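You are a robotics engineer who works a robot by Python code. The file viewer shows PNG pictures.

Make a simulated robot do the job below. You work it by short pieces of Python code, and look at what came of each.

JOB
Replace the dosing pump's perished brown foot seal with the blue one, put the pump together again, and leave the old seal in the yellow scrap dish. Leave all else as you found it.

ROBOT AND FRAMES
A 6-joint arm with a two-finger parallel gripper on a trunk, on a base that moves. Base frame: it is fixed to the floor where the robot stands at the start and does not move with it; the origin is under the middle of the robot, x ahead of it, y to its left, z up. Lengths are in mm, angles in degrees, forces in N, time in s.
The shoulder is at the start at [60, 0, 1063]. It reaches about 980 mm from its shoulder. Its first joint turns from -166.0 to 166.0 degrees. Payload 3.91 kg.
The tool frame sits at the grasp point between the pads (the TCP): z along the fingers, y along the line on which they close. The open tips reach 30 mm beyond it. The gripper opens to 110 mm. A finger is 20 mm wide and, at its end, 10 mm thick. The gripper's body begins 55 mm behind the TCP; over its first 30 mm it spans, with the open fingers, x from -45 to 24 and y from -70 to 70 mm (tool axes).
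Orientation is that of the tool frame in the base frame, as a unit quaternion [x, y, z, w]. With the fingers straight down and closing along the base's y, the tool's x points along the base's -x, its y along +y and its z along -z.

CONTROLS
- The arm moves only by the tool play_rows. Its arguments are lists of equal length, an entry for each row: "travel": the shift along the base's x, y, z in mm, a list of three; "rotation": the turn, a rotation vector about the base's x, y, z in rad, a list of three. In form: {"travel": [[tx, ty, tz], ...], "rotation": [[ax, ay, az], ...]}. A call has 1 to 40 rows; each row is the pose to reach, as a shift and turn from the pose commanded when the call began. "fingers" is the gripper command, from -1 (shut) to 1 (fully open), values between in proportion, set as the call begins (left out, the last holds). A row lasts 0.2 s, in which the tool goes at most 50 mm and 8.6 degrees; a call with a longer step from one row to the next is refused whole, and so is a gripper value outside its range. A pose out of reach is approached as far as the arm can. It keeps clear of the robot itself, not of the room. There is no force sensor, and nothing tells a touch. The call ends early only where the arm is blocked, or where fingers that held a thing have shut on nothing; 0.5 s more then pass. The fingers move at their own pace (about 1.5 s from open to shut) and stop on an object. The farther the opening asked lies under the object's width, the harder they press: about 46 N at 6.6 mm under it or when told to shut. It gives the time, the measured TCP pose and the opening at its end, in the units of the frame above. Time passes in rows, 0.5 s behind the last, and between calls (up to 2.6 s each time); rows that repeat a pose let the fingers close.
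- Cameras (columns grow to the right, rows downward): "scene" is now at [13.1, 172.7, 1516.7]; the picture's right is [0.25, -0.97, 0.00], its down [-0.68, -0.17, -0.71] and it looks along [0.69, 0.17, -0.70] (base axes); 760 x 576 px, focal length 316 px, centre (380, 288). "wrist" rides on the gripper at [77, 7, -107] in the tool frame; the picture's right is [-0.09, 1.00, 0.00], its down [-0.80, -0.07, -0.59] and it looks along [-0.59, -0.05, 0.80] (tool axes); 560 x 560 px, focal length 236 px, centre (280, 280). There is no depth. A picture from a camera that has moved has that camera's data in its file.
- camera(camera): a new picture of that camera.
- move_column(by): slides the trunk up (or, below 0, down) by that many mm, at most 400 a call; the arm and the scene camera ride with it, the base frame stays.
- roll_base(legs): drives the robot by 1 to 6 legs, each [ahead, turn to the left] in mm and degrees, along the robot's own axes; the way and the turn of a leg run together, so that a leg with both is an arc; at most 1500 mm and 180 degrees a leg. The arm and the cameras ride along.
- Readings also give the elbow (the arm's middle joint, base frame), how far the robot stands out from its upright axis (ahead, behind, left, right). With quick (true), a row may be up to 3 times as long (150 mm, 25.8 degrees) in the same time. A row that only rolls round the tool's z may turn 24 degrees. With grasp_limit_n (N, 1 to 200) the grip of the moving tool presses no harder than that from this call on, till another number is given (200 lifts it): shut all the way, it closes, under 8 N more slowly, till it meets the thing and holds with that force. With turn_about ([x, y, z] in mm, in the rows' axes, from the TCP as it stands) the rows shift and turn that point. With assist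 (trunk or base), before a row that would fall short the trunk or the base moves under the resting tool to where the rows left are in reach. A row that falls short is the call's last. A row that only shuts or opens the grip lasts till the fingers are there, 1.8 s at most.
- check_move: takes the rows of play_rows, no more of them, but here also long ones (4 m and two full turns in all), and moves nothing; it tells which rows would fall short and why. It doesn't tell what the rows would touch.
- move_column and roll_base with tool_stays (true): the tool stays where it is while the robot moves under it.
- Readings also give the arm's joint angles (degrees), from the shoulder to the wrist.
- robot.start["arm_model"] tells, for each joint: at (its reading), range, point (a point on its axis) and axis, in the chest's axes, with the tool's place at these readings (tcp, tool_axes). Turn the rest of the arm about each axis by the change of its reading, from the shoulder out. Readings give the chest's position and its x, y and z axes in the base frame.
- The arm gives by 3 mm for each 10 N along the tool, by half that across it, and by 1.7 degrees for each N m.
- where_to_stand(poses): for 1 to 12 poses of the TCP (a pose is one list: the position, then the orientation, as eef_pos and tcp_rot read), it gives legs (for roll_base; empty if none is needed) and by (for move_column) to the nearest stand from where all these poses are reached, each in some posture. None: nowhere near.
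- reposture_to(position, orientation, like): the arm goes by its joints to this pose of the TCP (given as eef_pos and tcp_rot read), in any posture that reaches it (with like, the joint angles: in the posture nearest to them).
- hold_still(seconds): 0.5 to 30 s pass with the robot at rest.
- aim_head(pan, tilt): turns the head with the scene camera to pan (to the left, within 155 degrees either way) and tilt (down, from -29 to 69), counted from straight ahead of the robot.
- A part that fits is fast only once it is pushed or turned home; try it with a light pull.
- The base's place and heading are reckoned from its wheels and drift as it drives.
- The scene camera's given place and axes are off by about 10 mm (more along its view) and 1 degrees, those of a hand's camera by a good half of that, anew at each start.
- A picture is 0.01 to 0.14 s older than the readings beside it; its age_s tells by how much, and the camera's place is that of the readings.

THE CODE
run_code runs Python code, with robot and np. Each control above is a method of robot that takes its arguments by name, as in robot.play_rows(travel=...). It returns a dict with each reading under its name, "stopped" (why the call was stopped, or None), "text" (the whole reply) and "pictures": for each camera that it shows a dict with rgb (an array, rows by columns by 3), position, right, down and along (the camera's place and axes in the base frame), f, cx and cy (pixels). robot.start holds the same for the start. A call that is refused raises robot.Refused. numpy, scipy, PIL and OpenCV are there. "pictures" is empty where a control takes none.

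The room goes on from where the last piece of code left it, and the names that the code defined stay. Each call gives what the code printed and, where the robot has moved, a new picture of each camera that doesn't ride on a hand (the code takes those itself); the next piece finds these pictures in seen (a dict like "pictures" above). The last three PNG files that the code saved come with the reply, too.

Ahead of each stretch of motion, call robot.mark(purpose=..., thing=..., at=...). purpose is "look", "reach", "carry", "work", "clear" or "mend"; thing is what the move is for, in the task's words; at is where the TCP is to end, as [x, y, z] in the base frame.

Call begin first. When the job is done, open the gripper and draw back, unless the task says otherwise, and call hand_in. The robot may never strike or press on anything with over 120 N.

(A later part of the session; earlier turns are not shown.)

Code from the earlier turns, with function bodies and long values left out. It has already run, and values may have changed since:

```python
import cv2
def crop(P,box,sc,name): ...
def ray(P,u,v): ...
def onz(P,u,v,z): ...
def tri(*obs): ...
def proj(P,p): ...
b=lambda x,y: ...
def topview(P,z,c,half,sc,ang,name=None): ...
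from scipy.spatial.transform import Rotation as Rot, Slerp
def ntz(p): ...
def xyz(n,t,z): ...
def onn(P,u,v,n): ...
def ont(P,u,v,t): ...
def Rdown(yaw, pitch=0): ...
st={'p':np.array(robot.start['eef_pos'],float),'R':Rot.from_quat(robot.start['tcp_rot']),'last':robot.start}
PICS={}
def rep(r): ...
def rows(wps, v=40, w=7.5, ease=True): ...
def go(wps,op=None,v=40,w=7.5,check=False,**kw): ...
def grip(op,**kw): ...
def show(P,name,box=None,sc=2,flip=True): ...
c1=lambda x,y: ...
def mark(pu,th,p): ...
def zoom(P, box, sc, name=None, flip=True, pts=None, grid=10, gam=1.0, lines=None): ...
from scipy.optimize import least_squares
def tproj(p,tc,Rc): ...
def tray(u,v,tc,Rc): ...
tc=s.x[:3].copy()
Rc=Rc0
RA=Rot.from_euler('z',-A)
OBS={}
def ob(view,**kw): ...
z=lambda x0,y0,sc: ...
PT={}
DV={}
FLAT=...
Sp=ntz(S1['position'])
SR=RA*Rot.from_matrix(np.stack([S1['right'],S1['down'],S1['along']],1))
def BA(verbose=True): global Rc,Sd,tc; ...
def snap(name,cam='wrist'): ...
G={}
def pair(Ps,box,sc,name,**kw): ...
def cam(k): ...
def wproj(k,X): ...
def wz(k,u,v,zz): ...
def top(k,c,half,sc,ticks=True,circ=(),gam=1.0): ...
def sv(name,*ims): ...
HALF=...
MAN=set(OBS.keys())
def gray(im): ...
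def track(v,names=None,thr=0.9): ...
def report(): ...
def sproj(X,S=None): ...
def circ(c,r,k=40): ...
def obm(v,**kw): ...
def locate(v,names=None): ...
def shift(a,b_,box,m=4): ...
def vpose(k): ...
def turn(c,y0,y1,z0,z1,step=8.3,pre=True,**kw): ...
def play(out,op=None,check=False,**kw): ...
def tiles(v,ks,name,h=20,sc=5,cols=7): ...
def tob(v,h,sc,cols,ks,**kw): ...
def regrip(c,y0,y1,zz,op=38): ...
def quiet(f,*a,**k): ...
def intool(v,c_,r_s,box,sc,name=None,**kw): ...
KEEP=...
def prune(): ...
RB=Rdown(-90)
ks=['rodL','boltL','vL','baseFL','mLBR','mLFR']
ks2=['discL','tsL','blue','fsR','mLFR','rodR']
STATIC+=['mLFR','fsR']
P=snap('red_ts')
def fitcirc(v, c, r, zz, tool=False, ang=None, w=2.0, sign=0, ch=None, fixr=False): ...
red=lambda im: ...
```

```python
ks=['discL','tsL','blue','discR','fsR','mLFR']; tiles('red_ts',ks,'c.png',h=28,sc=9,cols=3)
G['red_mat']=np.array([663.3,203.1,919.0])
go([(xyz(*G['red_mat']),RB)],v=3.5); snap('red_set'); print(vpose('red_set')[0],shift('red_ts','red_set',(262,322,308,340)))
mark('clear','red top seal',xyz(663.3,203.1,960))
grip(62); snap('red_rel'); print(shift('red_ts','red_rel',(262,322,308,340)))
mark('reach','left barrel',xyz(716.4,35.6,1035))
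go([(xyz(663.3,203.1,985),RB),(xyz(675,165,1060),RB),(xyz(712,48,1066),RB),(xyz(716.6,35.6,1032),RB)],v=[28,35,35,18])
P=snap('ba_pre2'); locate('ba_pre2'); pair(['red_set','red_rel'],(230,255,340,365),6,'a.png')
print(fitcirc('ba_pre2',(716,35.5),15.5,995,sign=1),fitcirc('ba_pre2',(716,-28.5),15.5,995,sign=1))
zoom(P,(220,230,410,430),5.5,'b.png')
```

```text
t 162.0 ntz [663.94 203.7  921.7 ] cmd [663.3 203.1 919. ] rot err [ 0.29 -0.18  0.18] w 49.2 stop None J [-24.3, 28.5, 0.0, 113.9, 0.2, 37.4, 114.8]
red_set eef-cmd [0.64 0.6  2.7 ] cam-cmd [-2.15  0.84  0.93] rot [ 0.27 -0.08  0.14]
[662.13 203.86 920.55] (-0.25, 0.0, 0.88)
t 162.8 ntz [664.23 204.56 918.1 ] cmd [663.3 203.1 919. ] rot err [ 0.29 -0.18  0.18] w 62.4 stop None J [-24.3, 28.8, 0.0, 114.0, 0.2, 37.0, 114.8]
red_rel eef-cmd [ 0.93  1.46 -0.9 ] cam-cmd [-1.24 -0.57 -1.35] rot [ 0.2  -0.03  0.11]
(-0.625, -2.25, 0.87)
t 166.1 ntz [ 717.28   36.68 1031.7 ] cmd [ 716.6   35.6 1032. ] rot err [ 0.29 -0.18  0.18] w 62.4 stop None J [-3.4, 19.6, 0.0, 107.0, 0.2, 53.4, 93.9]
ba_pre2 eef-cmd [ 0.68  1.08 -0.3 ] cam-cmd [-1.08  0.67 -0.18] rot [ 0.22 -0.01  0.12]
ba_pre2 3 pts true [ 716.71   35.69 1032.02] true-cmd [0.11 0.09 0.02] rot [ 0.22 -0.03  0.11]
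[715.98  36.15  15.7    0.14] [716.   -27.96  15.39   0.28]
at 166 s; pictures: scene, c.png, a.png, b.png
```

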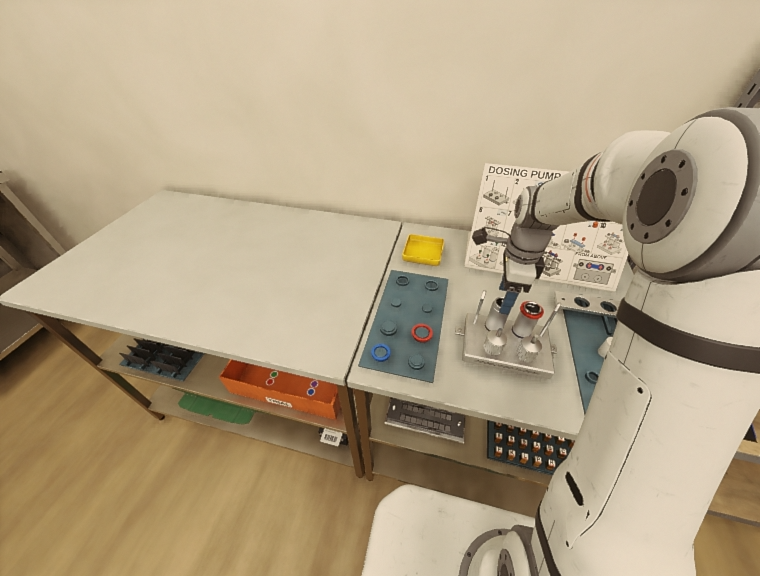

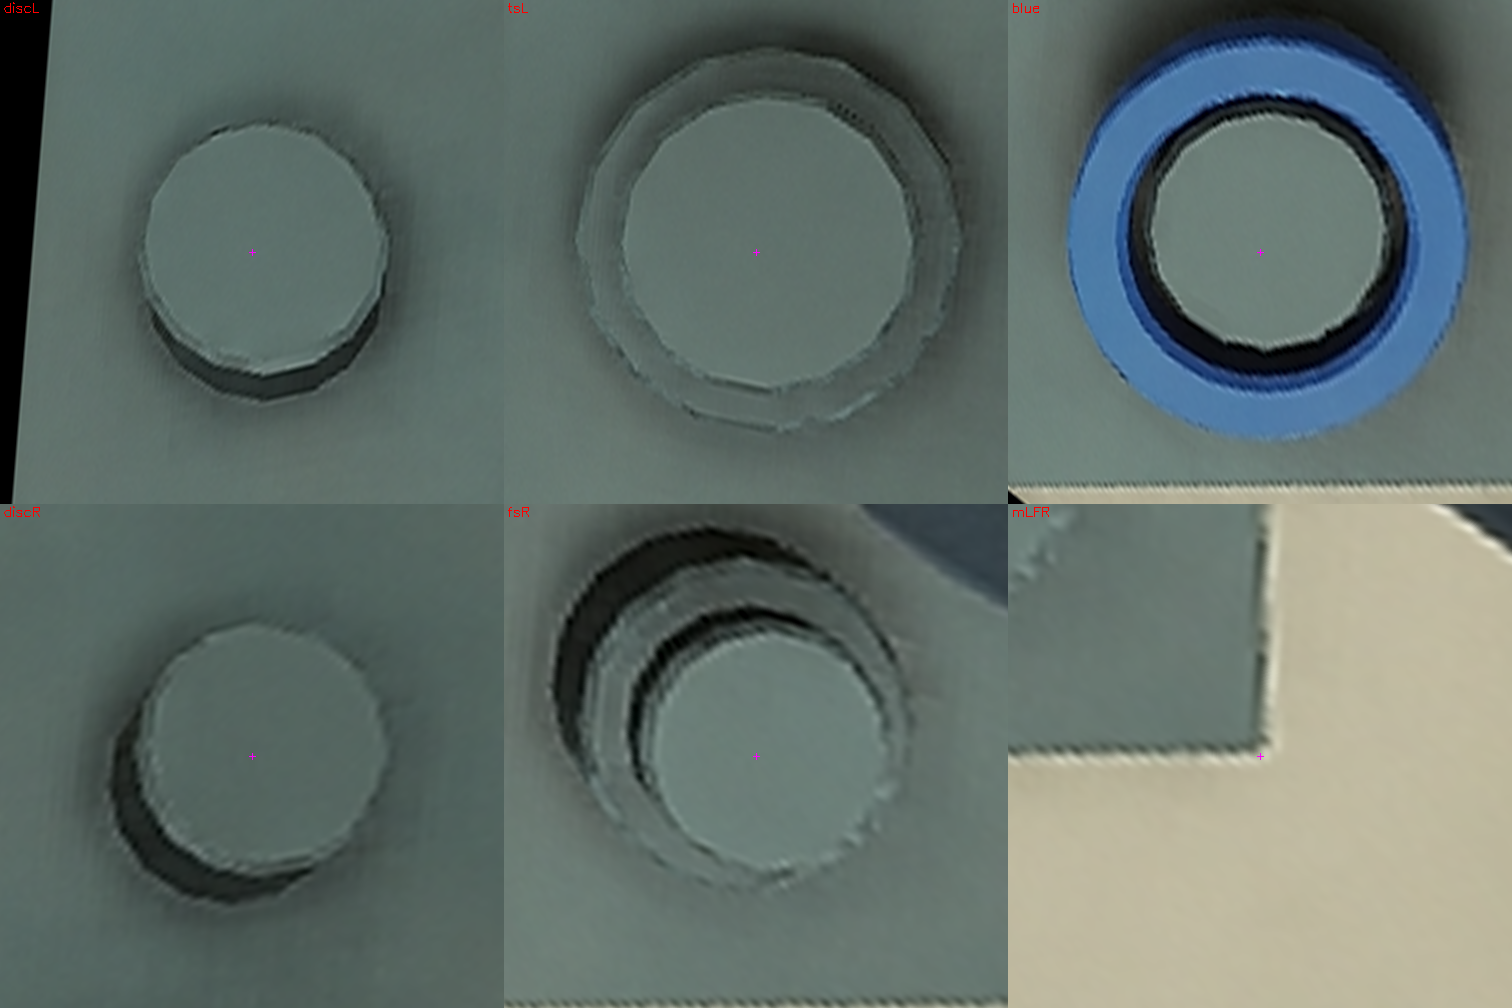

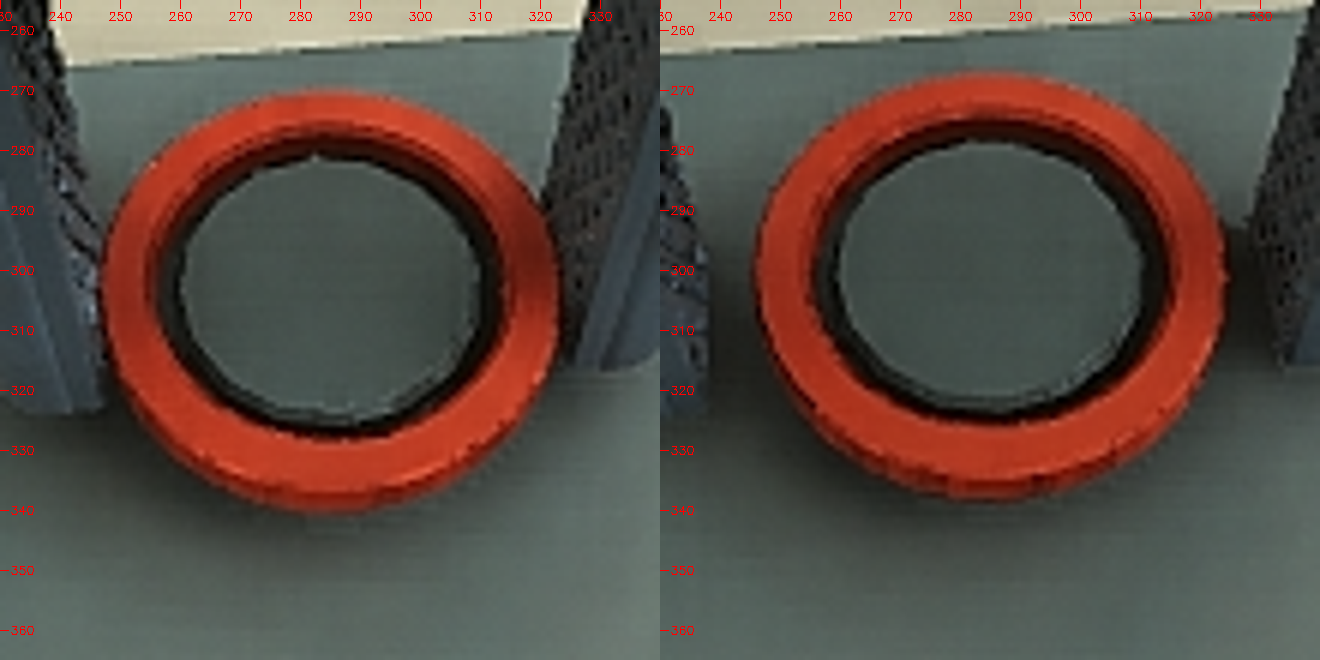

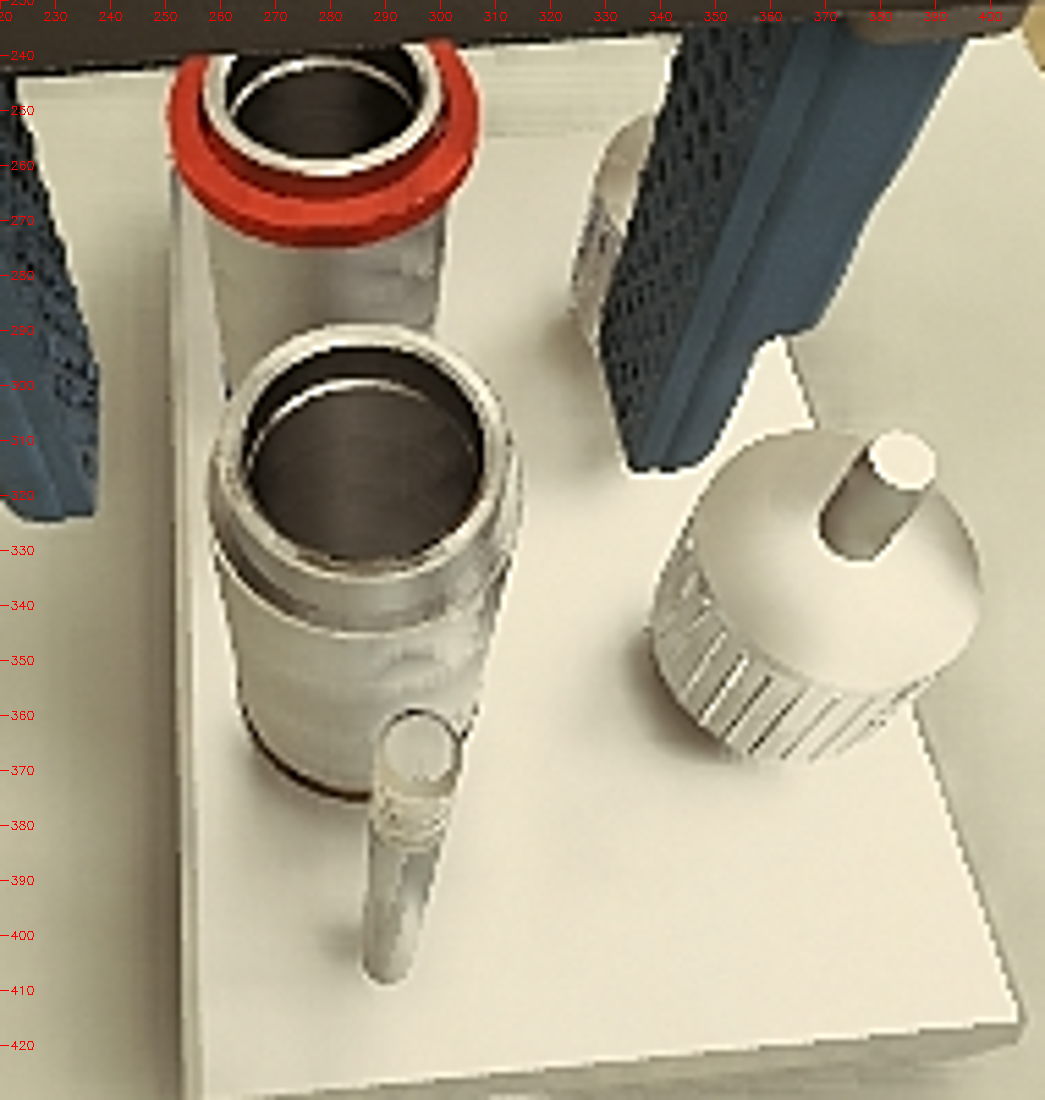

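```python
tob('red_ts',28,9,3,ks,discL=(264,242),tsL=(768,243),discR=(268,742),fsR=(769,750),mLFR=(1262,749)); KEEP.add('red_ts')
prune(); quiet(BA,False); print(tc,{k:PT[k] for k in ['rodL','rodR','tsR','tsL','discR','fsR','mLFR','baseFL']},cam('red_ts')[0]-ntz(PICS['red_ts']['cmd'][0]))
G['bar']=np.array([716.2,35.7,988.0])
mark('reach','left barrel',xyz(*G['bar']))
go([(xyz(*G['bar']),RB)],v=13,op=58); snap('ba_open'); locate('ba_open')
grip(0,grasp_limit_n=35); snap('ba_grip'); locate('ba_grip')
if 39<st['last']['width']<46:
    mark('work','left barrel',xyz(*(G['bar']+[0,0,10])))
    go([(xyz(*(G['bar']+[0,0,10])),RB)],v=2.5); snap('ba_up'); locate('ba_up')
    pair(['ba_open','ba_grip','ba_up'],(220,230,350,400),4,'a.png',grid=20)
    Sx=snap('S','scene'); zoom(Sx,(450,270,560,370),9,'c.png',flip=False)
```

```text
[  79.47    8.97 -109.13] {'rodL': array([ 716. ,   81.4, 1022.8]), 'rodR': array([ 716.4 ,  -74.02, 1022.7 ]), 'tsR': array([663.21, 202.89, 897.17]), 'tsL': array([662.68, 288.23, 897.24]), 'discR': array([753.06, 203.43, 892.33]), 'fsR': array([583.03, 203.1 , 897.21]), 'mLFR': array([543.93, 158.68, 883.17]), 'baseFL': array([619.04,  98.52, 909.78])} [-0.88  0.74 -0.27]
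t 167.3 ntz [716.56  34.92 986.5 ] cmd [716.2  35.7 988. ] rot err [ 0.25 -0.03  0.18] w 59.5 stop None J [-3.3, 23.1, 0.0, 109.8, 0.2, 47.1, 93.9]
ba_open eef-cmd [ 0.36 -0.78 -1.5 ] cam-cmd [-1.05 -0.32 -0.43] rot [ 0.18 -0.01  0.13]
ba_open too few ['baseFL', 'vL']
t 168.3 ntz [715.04  34.53 988.6 ] cmd [716.2  35.7 988. ] rot err [ 0.25 -0.03  0.18] w 42.7 stop None J [-3.4, 23.1, 0.0, 109.7, 0.2, 47.2, 93.9]
ba_grip eef-cmd [-1.16 -1.17  0.6 ] cam-cmd [-1.18 -1.12 -1.43] rot [ 0.18 -0.03  0.14]
ba_grip too few ['baseFL', 'vL']
t 169.6 ntz [716.11  34.69 998.  ] cmd [716.2  35.7 998. ] rot err [ 0.25 -0.03  0.18] w 42.7 stop None J [-3.3, 22.2, 0.0, 109.2, 0.2, 48.6, 93.9]
ba_up eef-cmd [-0.09 -1.01  0.  ] cam-cmd [-2.24 -0.52  0.64] rot [0.14 0.07 0.22]
ba_up too few ['baseFL', 'vL']
at 170 s; pictures: scene, a.png, c.png
```

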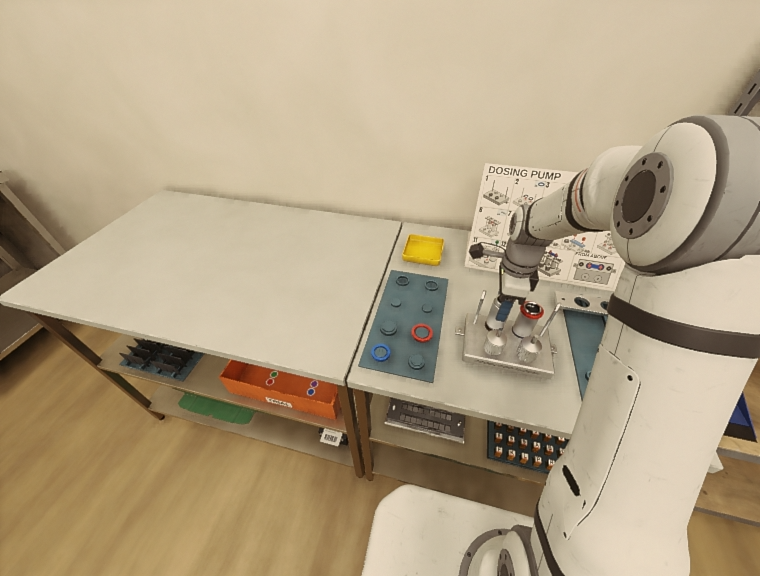

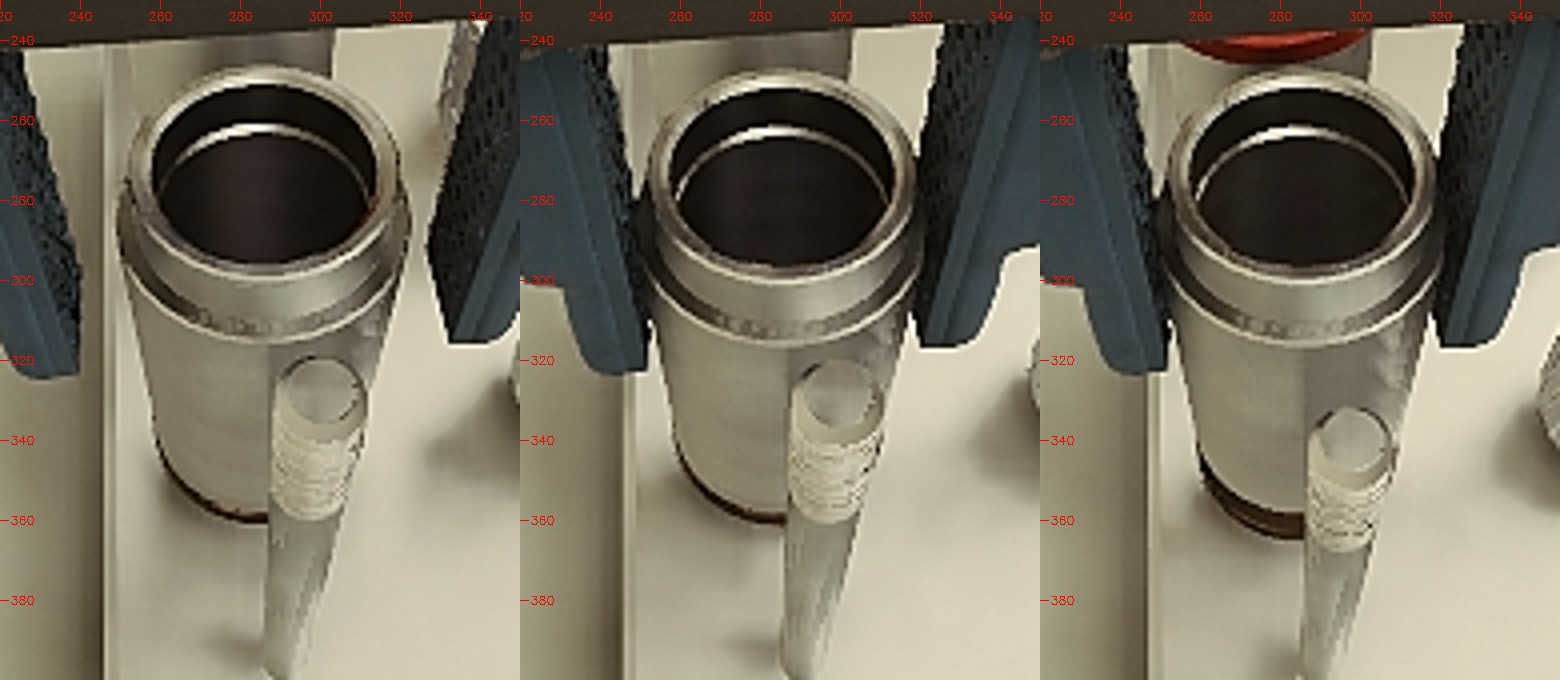

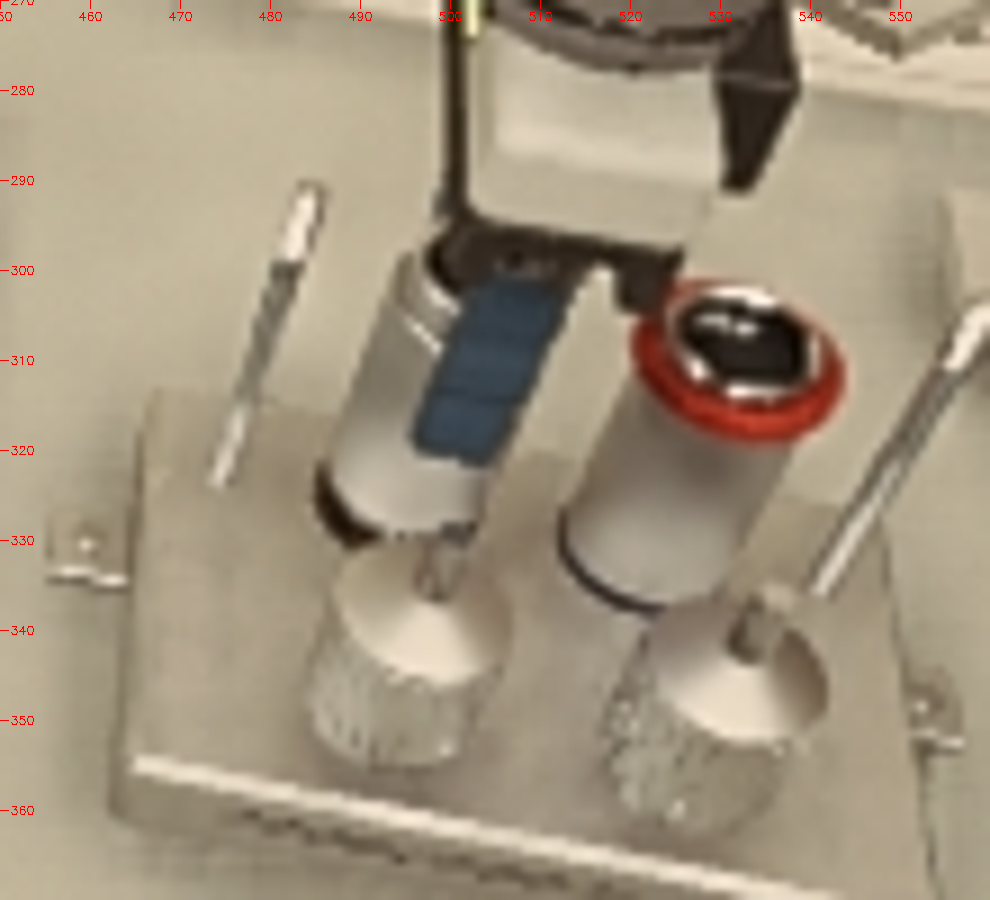

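```python
def locate(v,names=None,thr=0.9,minp=2):
    DV.pop(v,None); n=track(v,names,thr)
    ks=[k for (w,k) in OBS if w==v]
    if len(ks)<minp: print(v,'too few',ks); return vpose(v)[0]
    X=np.array([PT[k] for k in ks]); U=np.array([OBS[(v,k)] for k in ks]); p,R=vpose(v)
    f=lambda d:np.concatenate([(wproj((p+d[:3],Rot.from_rotvec(d[3:]/57.3)*R),X)-U).ravel()/0.25,d[:3]/[1,1,.7],d[3:]/0.06])
    s=least_squares(f,np.zeros(6),loss='soft_l1',f_scale=2); DV[v]=s.x; p,R=cam(v)
    print(v,ks,'true',p,'true-cmd',p-ntz(PICS[v]['cmd'][0]),'rot',np.degrees((R*(RA*PICS[v]['cmd'][1]).inv()).as_rotvec()))
    return p
for v in ['ba_open','ba_grip','ba_up']: locate(v,thr=0.85)
G['bar_mat']=np.array([753.4,202.8,958.0])
mark('carry','left barrel',xyz(*G['bar_mat']))
go([(xyz(716.2,35.7,1014),RB),(xyz(772,42,1020),RB),(xyz(780,80,1020),RB),(xyz(768,165,1012),RB),(xyz(753.4,202.8,992),RB),(xyz(753.4,202.8,973),RB)],v=[10,28,30,32,25,12])
P=snap('ba_disc'); locate('ba_disc',thr=0.85); show(P,'a.png'); ks=['discL','tsL','fsR','ringLR']; tiles('ba_disc',ks,'c.png',h=24,sc=8,cols=4)
print(shift('ba_up','ba_disc',(256,244,316,300)))
```

```text
ba_open ['baseFL', 'vL'] true [716.42  35.59 987.45] true-cmd [ 0.22 -0.11 -0.55] rot [ 0.18 -0.01  0.13]
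ba_grip ['baseFL', 'vL', 'boltL'] true [715.95  35.5  987.86] true-cmd [-0.25 -0.2  -0.14] rot [ 0.21 -0.01  0.15]
ba_up ['baseFL', 'vL'] true [715.99  35.54 997.84] true-cmd [-0.21 -0.16 -0.16] rot [0.12 0.05 0.21]
t 172.8 ntz [753.17 203.88 972.3 ] cmd [753.4 202.8 973. ] rot err [ 0.25 -0.03  0.18] w 42.7 stop None J [-20.3, 33.0, 0.0, 95.4, 0.2, 51.5, 110.9]
ba_disc eef-cmd [-0.23  1.08 -0.7 ] cam-cmd [-0.59 -0.54 -0.46] rot [ 0.2  -0.04  0.14]
ba_disc too few ['mLFR']
(0.0, 0.125, 0.89)
at 173 s; pictures: scene, a.png, c.png
```

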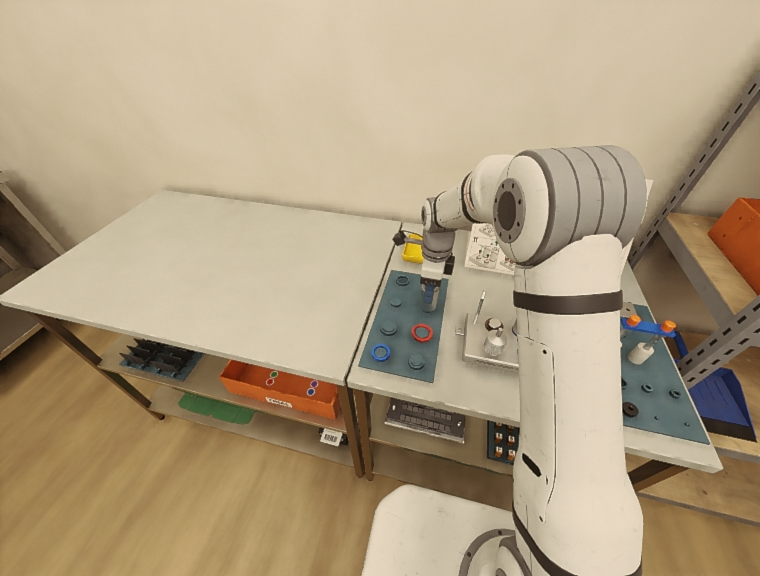

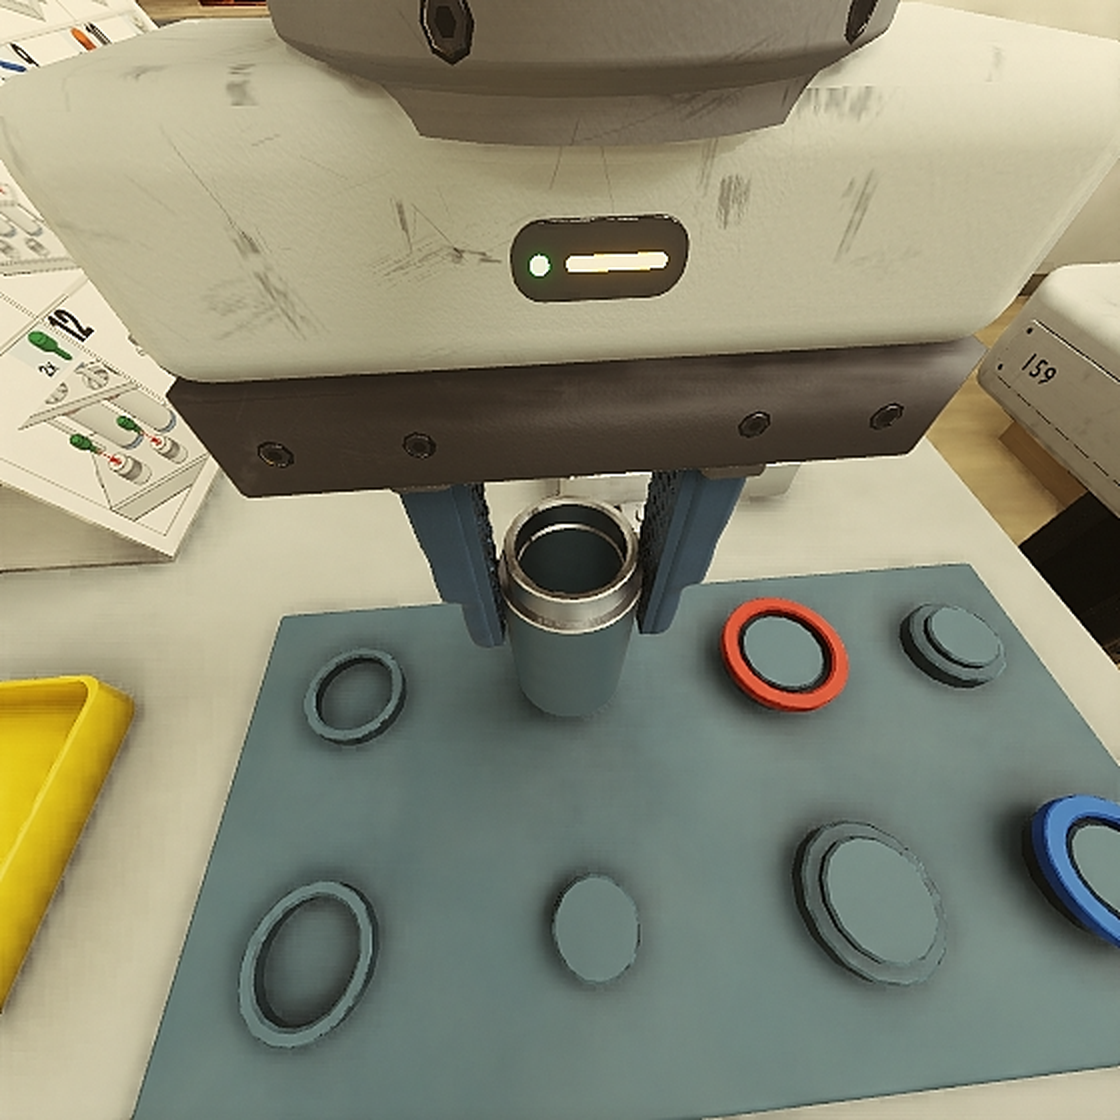

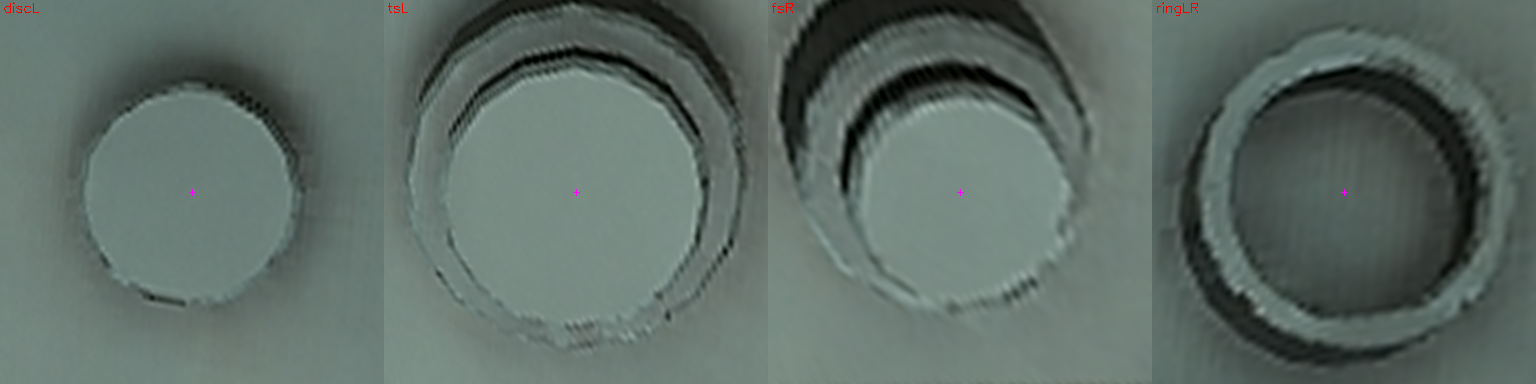

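```python
tob('ba_disc',24,8,4,ks,discL=(190,194),tsL=(574,198),fsR=(964,204),ringLR=(1354,189)); KEEP.add('ba_disc'); STATIC.remove('tsR'); STATIC.remove('discR')
G['bar_mat']=np.array([753.0,203.2,958.0])
go([(xyz(*G['bar_mat']),RB)],v=3.5); snap('ba_set'); p=locate('ba_set',thr=0.85); print(shift('ba_disc','ba_set',(256,244,316,300)))
if p[2]<960.5:
    mark('clear','left barrel',xyz(753,203.2,1010))
    grip(56); snap('ba_rel'); locate('ba_rel',thr=0.85); print(shift('ba_disc','ba_rel',(256,244,316,300)))
    mark('reach','brown foot seal',xyz(716.2,35.7,940))
    go([(xyz(753,203.2,1005),RB),(xyz(745,170,1062),RB),(xyz(720,50,1066),RB),(xyz(716.2,35.7,1035),RB),(xyz(716.2,35.7,966),RB)],v=[20,35,35,22,22])
    P=snap('bs_pre'); locate('bs_pre',thr=0.85); show(P,'a.png'); sv('b.png',top('bs_pre',[716,35.7,915],35,12,circ=[(716,35.7,22)]))
    Sx=snap('S','scene'); zoom(Sx,(450,240,570,370),8,'c.png',flip=False)
```

```text
t 174.1 ntz [754.57 203.33 958.2 ] cmd [753.  203.2 958. ] rot err [ 0.25 -0.03  0.18] w 42.7 stop None J [-20.3, 34.1, 0.0, 96.1, 0.2, 49.7, 110.9]
ba_set eef-cmd [1.57 0.13 0.2 ] cam-cmd [-0.68 -0.69 -1.29] rot [ 0.23 -0.01  0.15]
ba_set ['ringLR', 'discL', 'tsL', 'mLFR', 'fsR'] true [753.25 202.81 956.98] true-cmd [ 0.25 -0.39 -1.02] rot [0.23 0.01 0.18]
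(0.0, 0.0, 0.94)
t 174.6 ntz [754.57 203.33 958.  ] cmd [753.  203.2 958. ] rot err [ 0.25 -0.03  0.18] w 56.1 stop None J [-20.3, 34.1, 0.0, 96.1, 0.2, 49.7, 110.9]
ba_rel eef-cmd [1.57 0.13 0.  ] cam-cmd [-0.66 -0.59 -1.59] rot [0.23 0.01 0.16]
ba_rel ['ringLR', 'discL', 'tsL', 'mLFR', 'fsR'] true [753.22 202.79 956.74] true-cmd [ 0.22 -0.41 -1.26] rot [0.23 0.02 0.19]
(0.5, -0.375, 0.9)
t 178.5 ntz [716.77  35.38 967.1 ] cmd [716.2  35.7 966. ] rot err [ 0.25 -0.03  0.18] w 56.1 stop None J [-3.3, 25.1, 0.0, 110.4, 0.2, 44.5, 93.8]
bs_pre eef-cmd [ 0.57 -0.32  1.1 ] cam-cmd [ 0.22 -0.85  1.05] rot [ 0.19 -0.03  0.18]
bs_pre too few ['baseFL']
at 178 s; pictures: scene, a.png, b.png, c.png
```

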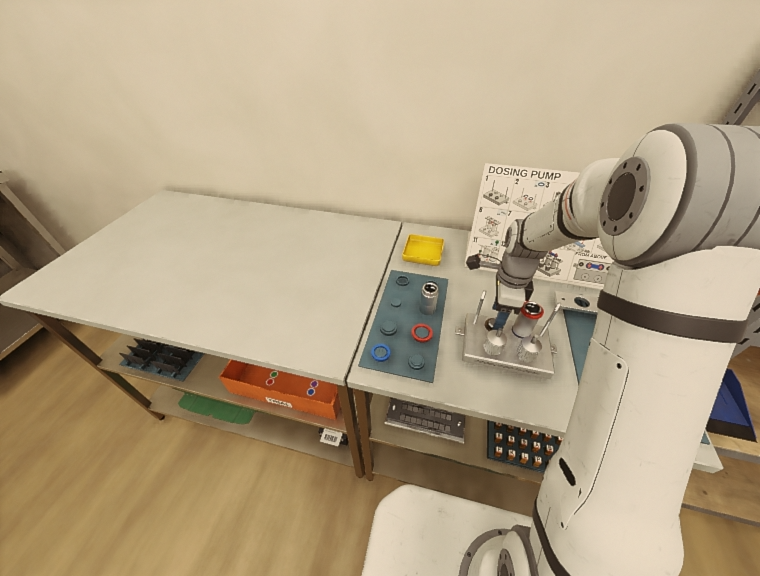

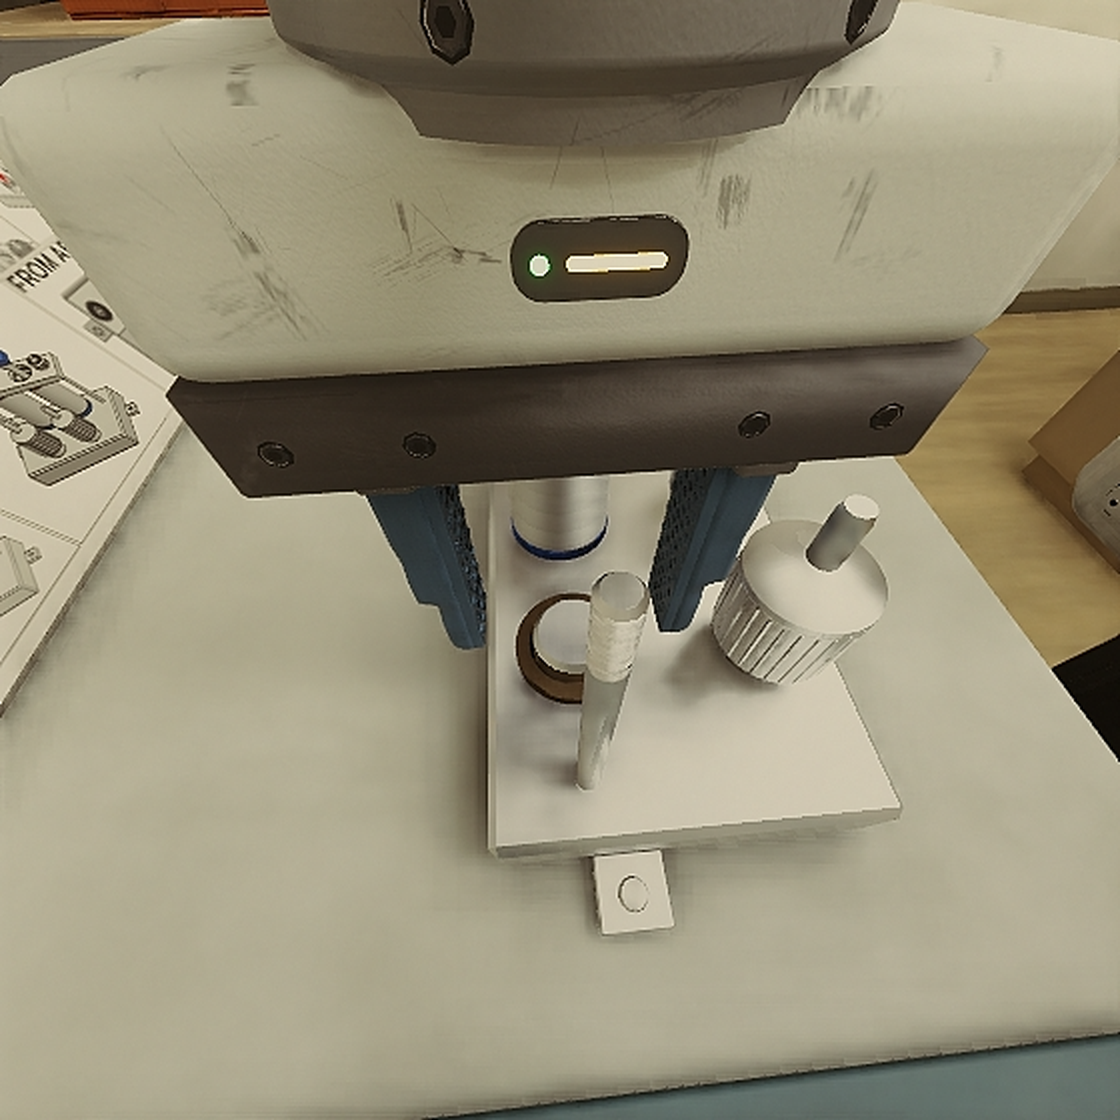

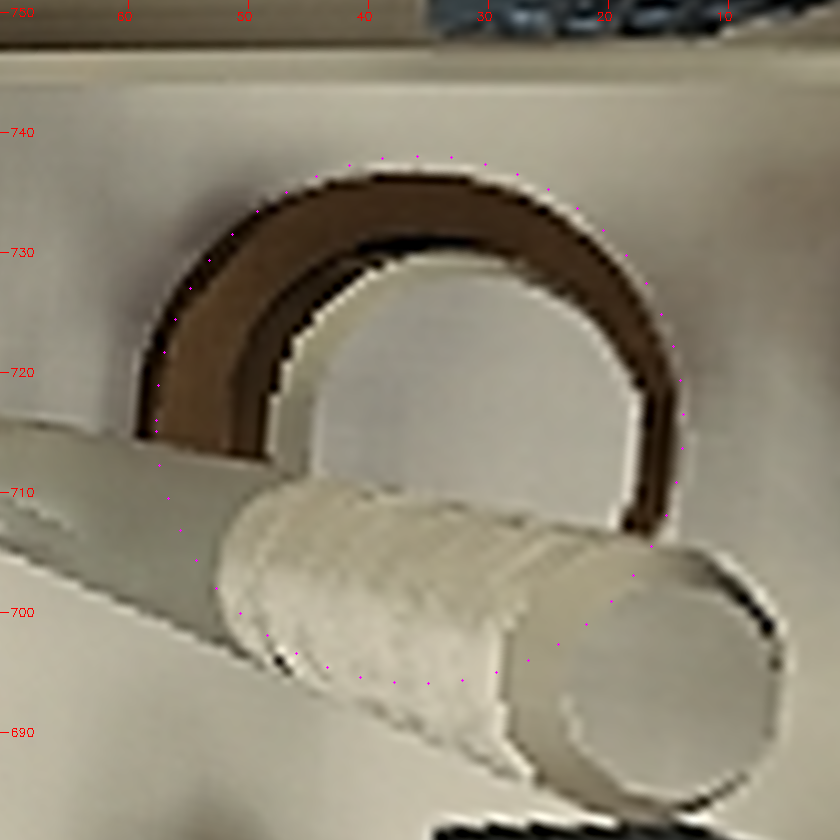

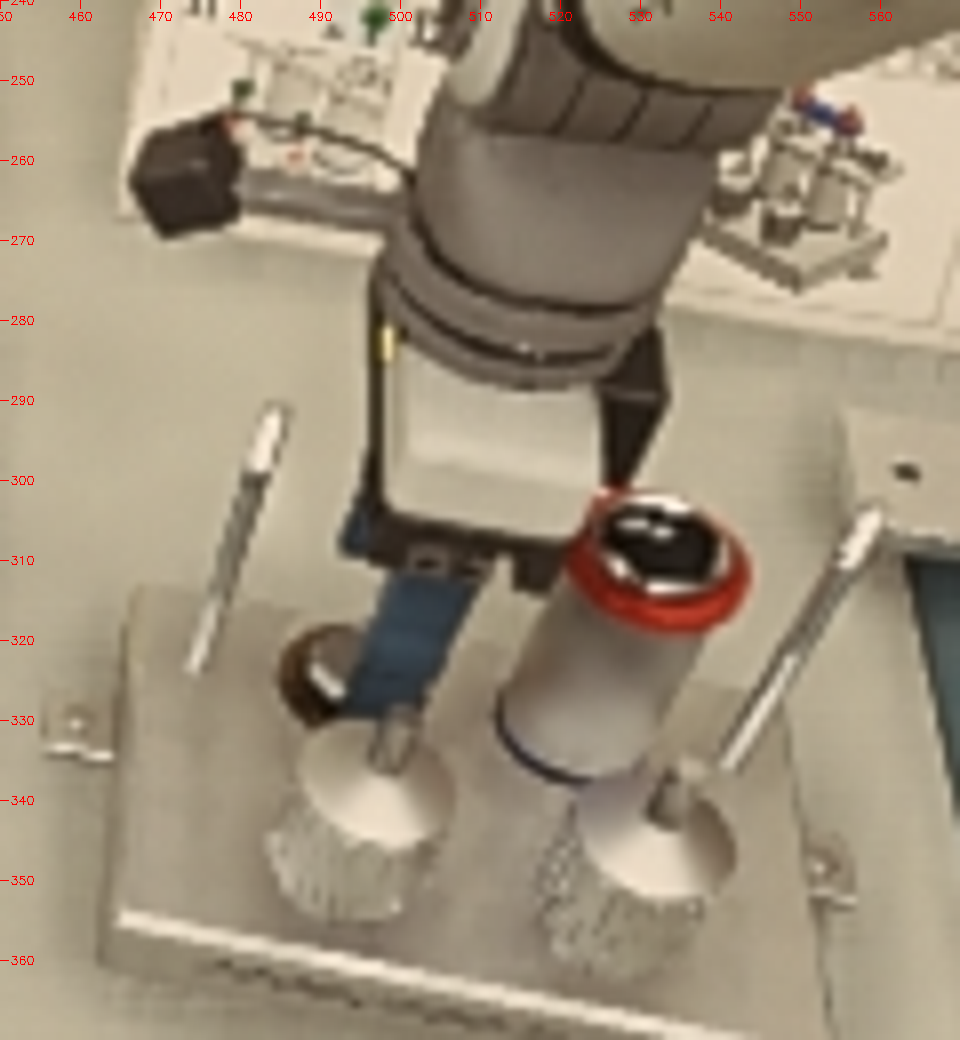

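```python
ks=['rodL','boltL','vL','baseFL']; tiles('bs_pre',ks,'a.png',h=12,sc=15,cols=4)
sv('b.png',top('bs_pre',[716,35.7,922],25,14),top('br_pre',[716,35.7,922],25,14))
print(fitcirc('nR_pre',(716,35.7),14,922,sign=-1,ang=range(0,180,4)),fitcirc('nR_pre',(716,35.7),14,920,sign=-1,ang=range(0,180,4)))
```

```text
[715.9   36.27  13.17   0.07] [715.78  36.53  13.28   0.09]
at 178 s; pictures: a.png, b.png
```

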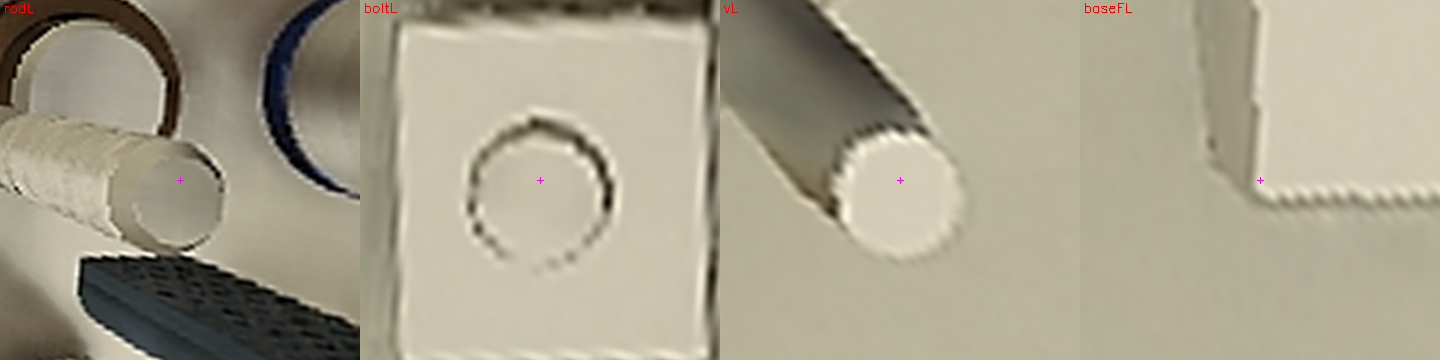

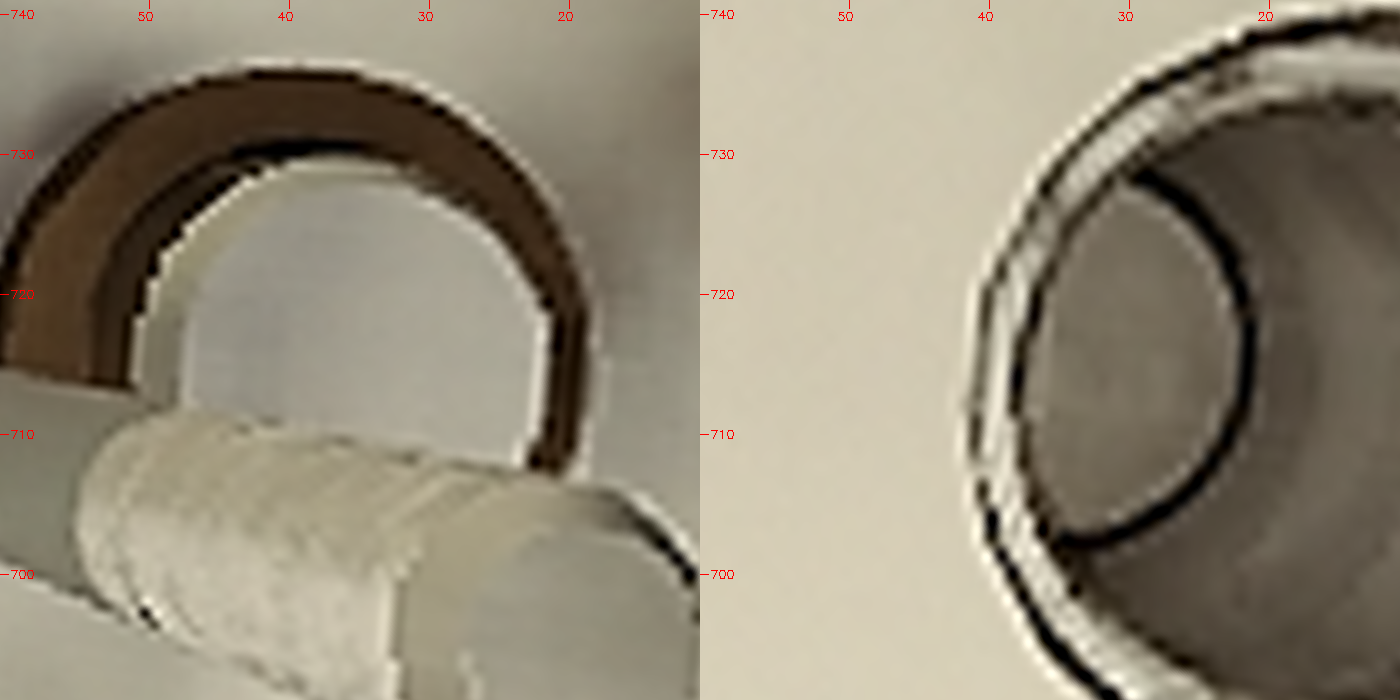

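```python
tob('bs_pre',12,15,4,ks,rodL=(178,197),boltL=(540,198),vL=(901,195),baseFL=(1258,196)); KEEP.add('bs_pre'); locate('bs_pre')
G['seal']=np.array([715.5,35.9,940.0])
go([(xyz(*G['seal']),RB)],v=6.5); snap('bs_open'); locate('bs_open',thr=0.85)
grip(0,grasp_limit_n=15); snap('bs_grip'); locate('bs_grip',thr=0.85)
if 39<st['last']['width']<46:
    mark('work','brown foot seal',xyz(*(G['seal']+[0,0,22])))
    go([(xyz(*(G['seal']+[0,0,22])),RB)],v=3.7); snap('bs_up'); locate('bs_up',thr=0.85)
    pair(['bs_open','bs_grip','bs_up'],(220,230,350,380),4,'a.png',grid=20,gam=0.7)
    Sx=snap('S','scene'); zoom(Sx,(450,270,560,370),9,'c.png',flip=False)
```

```text
bs_pre ['baseFL', 'rodL', 'boltL', 'vL'] true [717.52  35.29 966.7 ] true-cmd [ 1.32 -0.41  0.7 ] rot [ 0.19 -0.04  0.16]
t 179.7 ntz [715.11  35.38 941.3 ] cmd [715.5  35.9 940. ] rot err [ 0.25 -0.03  0.18] w 56.1 stop None J [-3.4, 27.4, 0.0, 111.8, 0.3, 40.8, 93.9]
bs_open eef-cmd [-0.39 -0.52  1.3 ] cam-cmd [-0.6   0.   -0.96] rot [ 0.2  -0.04  0.15]
bs_open too few ['baseFL']
t 181.1 ntz [715.52  35.3  941.2 ] cmd [715.5  35.9 940. ] rot err [0.16 0.04 0.18] w 43.3 stop None J [-3.4, 27.5, 0.0, 111.7, 0.2, 40.8, 93.9]
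bs_grip eef-cmd [ 0.02 -0.6   1.2 ] cam-cmd [-0.15 -0.03 -1.02] rot [ 0.17 -0.05  0.14]
bs_grip too few ['baseFL']
t 182.8 ntz [714.51  34.34 961.1 ] cmd [715.5  35.9 962. ] rot err [0.22 0.13 0.18] w 43.2 stop None J [-3.4, 25.3, 0.0, 111.0, 0.2, 43.8, 93.9]
bs_up eef-cmd [-0.99 -1.56 -0.9 ] cam-cmd [-1.62 -0.78 -0.42] rot [ 0.25 -0.04  0.11]
bs_up ['baseFL', 'vL'] true [714.51  35.23 961.88] true-cmd [-0.99 -0.67 -0.12] rot [ 0.24 -0.05  0.09]
at 183 s; pictures: scene, a.png, c.png
```

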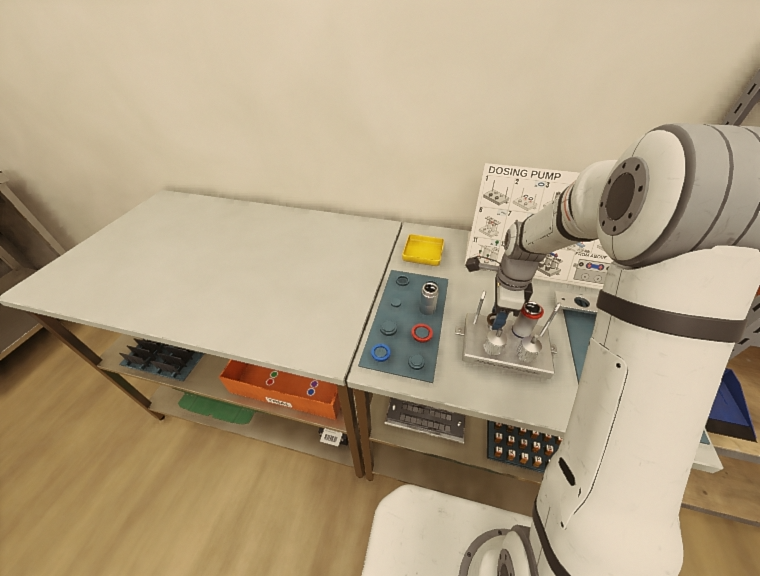

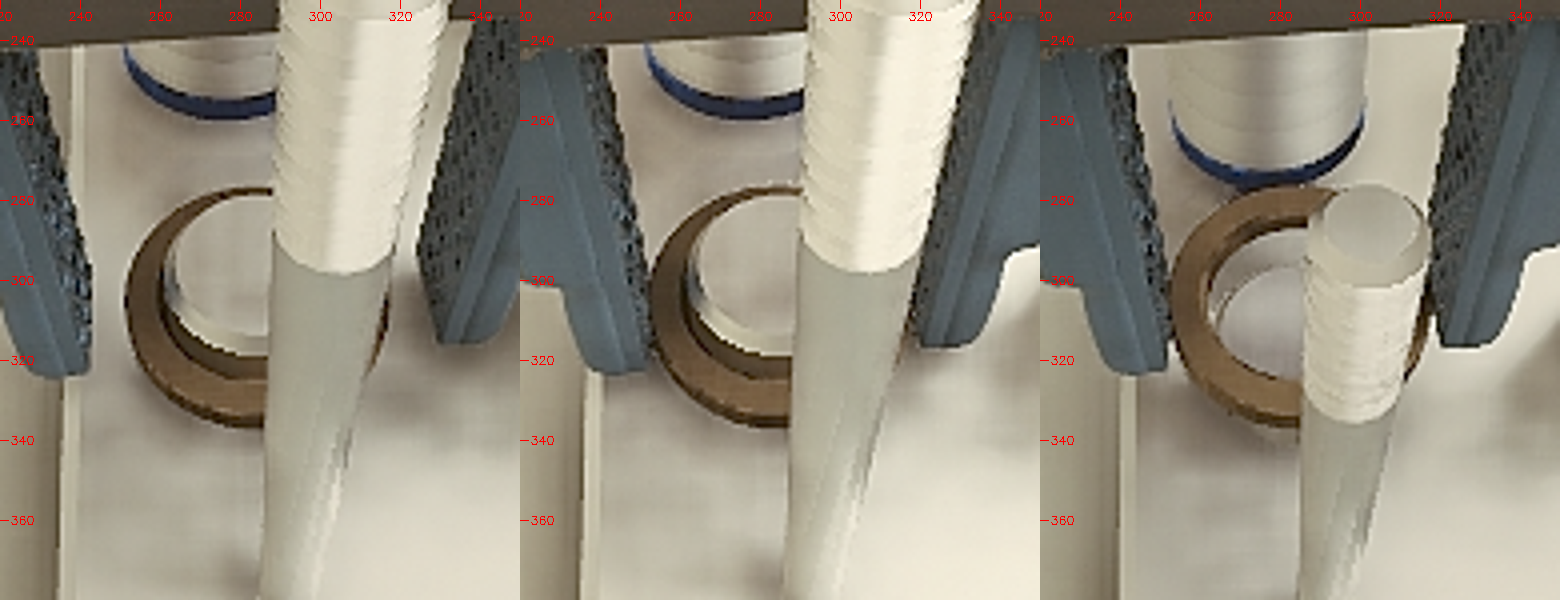

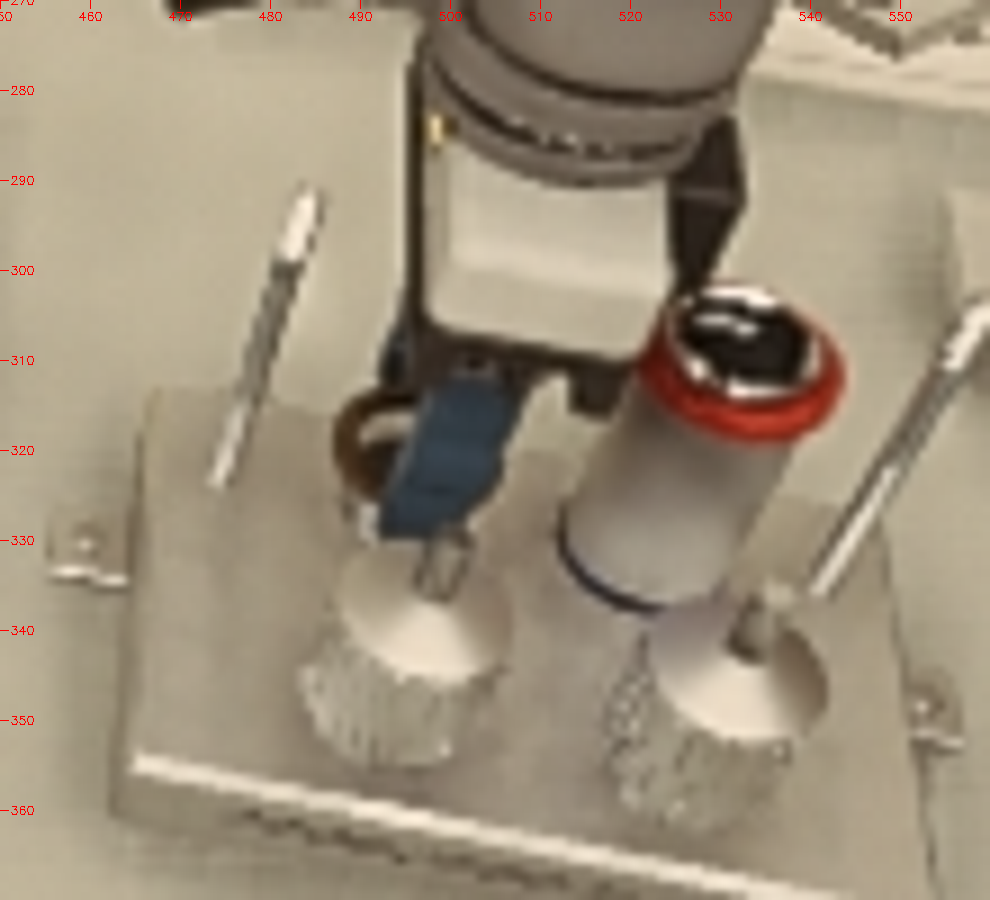

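```python
def sz(u,v,zz):
    d=(Rot.from_rotvec(Sd[3:]/57.3)*SR).apply([(u-380)/315.7,(v-288)/315.7,1]); o=Sp+Sd[:3]; return o+d*(zz-o[2])/d[2]
q=z(350,225,4.5)
for zz in (900,905):
    print([sz(*q(*u),zz) for u in [(236,143),(408,163),(424,60),(268,42)]], wz('ba_disc',46,338,zz),wz('sheet',68,494,zz),wz('sheet',127,424,zz),wz('sheet',57,430,zz),wz('h1',77,269,zz))
RD=Rdown(10,10)
tip=xyz(992,243,886); pd=tip-RD.apply([0,0,30]); print(ntz(pd))
wp=[(xyz(715.5,35.9,1040),RB),(xyz(750,50,1072),Rdown(-78)),(xyz(900,190,1060),Rdown(-15,6)),(pd+xyz(-10,-3,70),RD),(pd+xyz(0,0,18),RD)]
print(go(wp+[(pd,RD)],v=[25,35,35,30,18,10],w=8.4,check=True))
```

```text
[array([938.22, 309.83, 900.  ]), array([945.21, 191.5 , 900.  ]), array([1066.61,  194.07,  900.  ]), array([1061.65,  310.62,  900.  ])] [948.21 190.98 900.  ] [944.37 196.62 900.  ] [1061.63  197.98  900.  ] [1061.86  313.13  900.  ] [945.9  312.71 900.  ]
[array([932.17, 308.79, 905.  ]), array([939.09, 191.4 , 905.  ]), array([1059.53,  193.95,  905.  ]), array([1054.61,  309.57,  905.  ])] [943.09 193.48 905.  ] [939.43 191.68 905.  ] [1054.48  193.02  905.  ] [1054.7  306.   905. ] [941.37 307.46 905.  ]
[986.87 242.1  915.54]
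every row is in reach
at 183 s; pictures: scene
```

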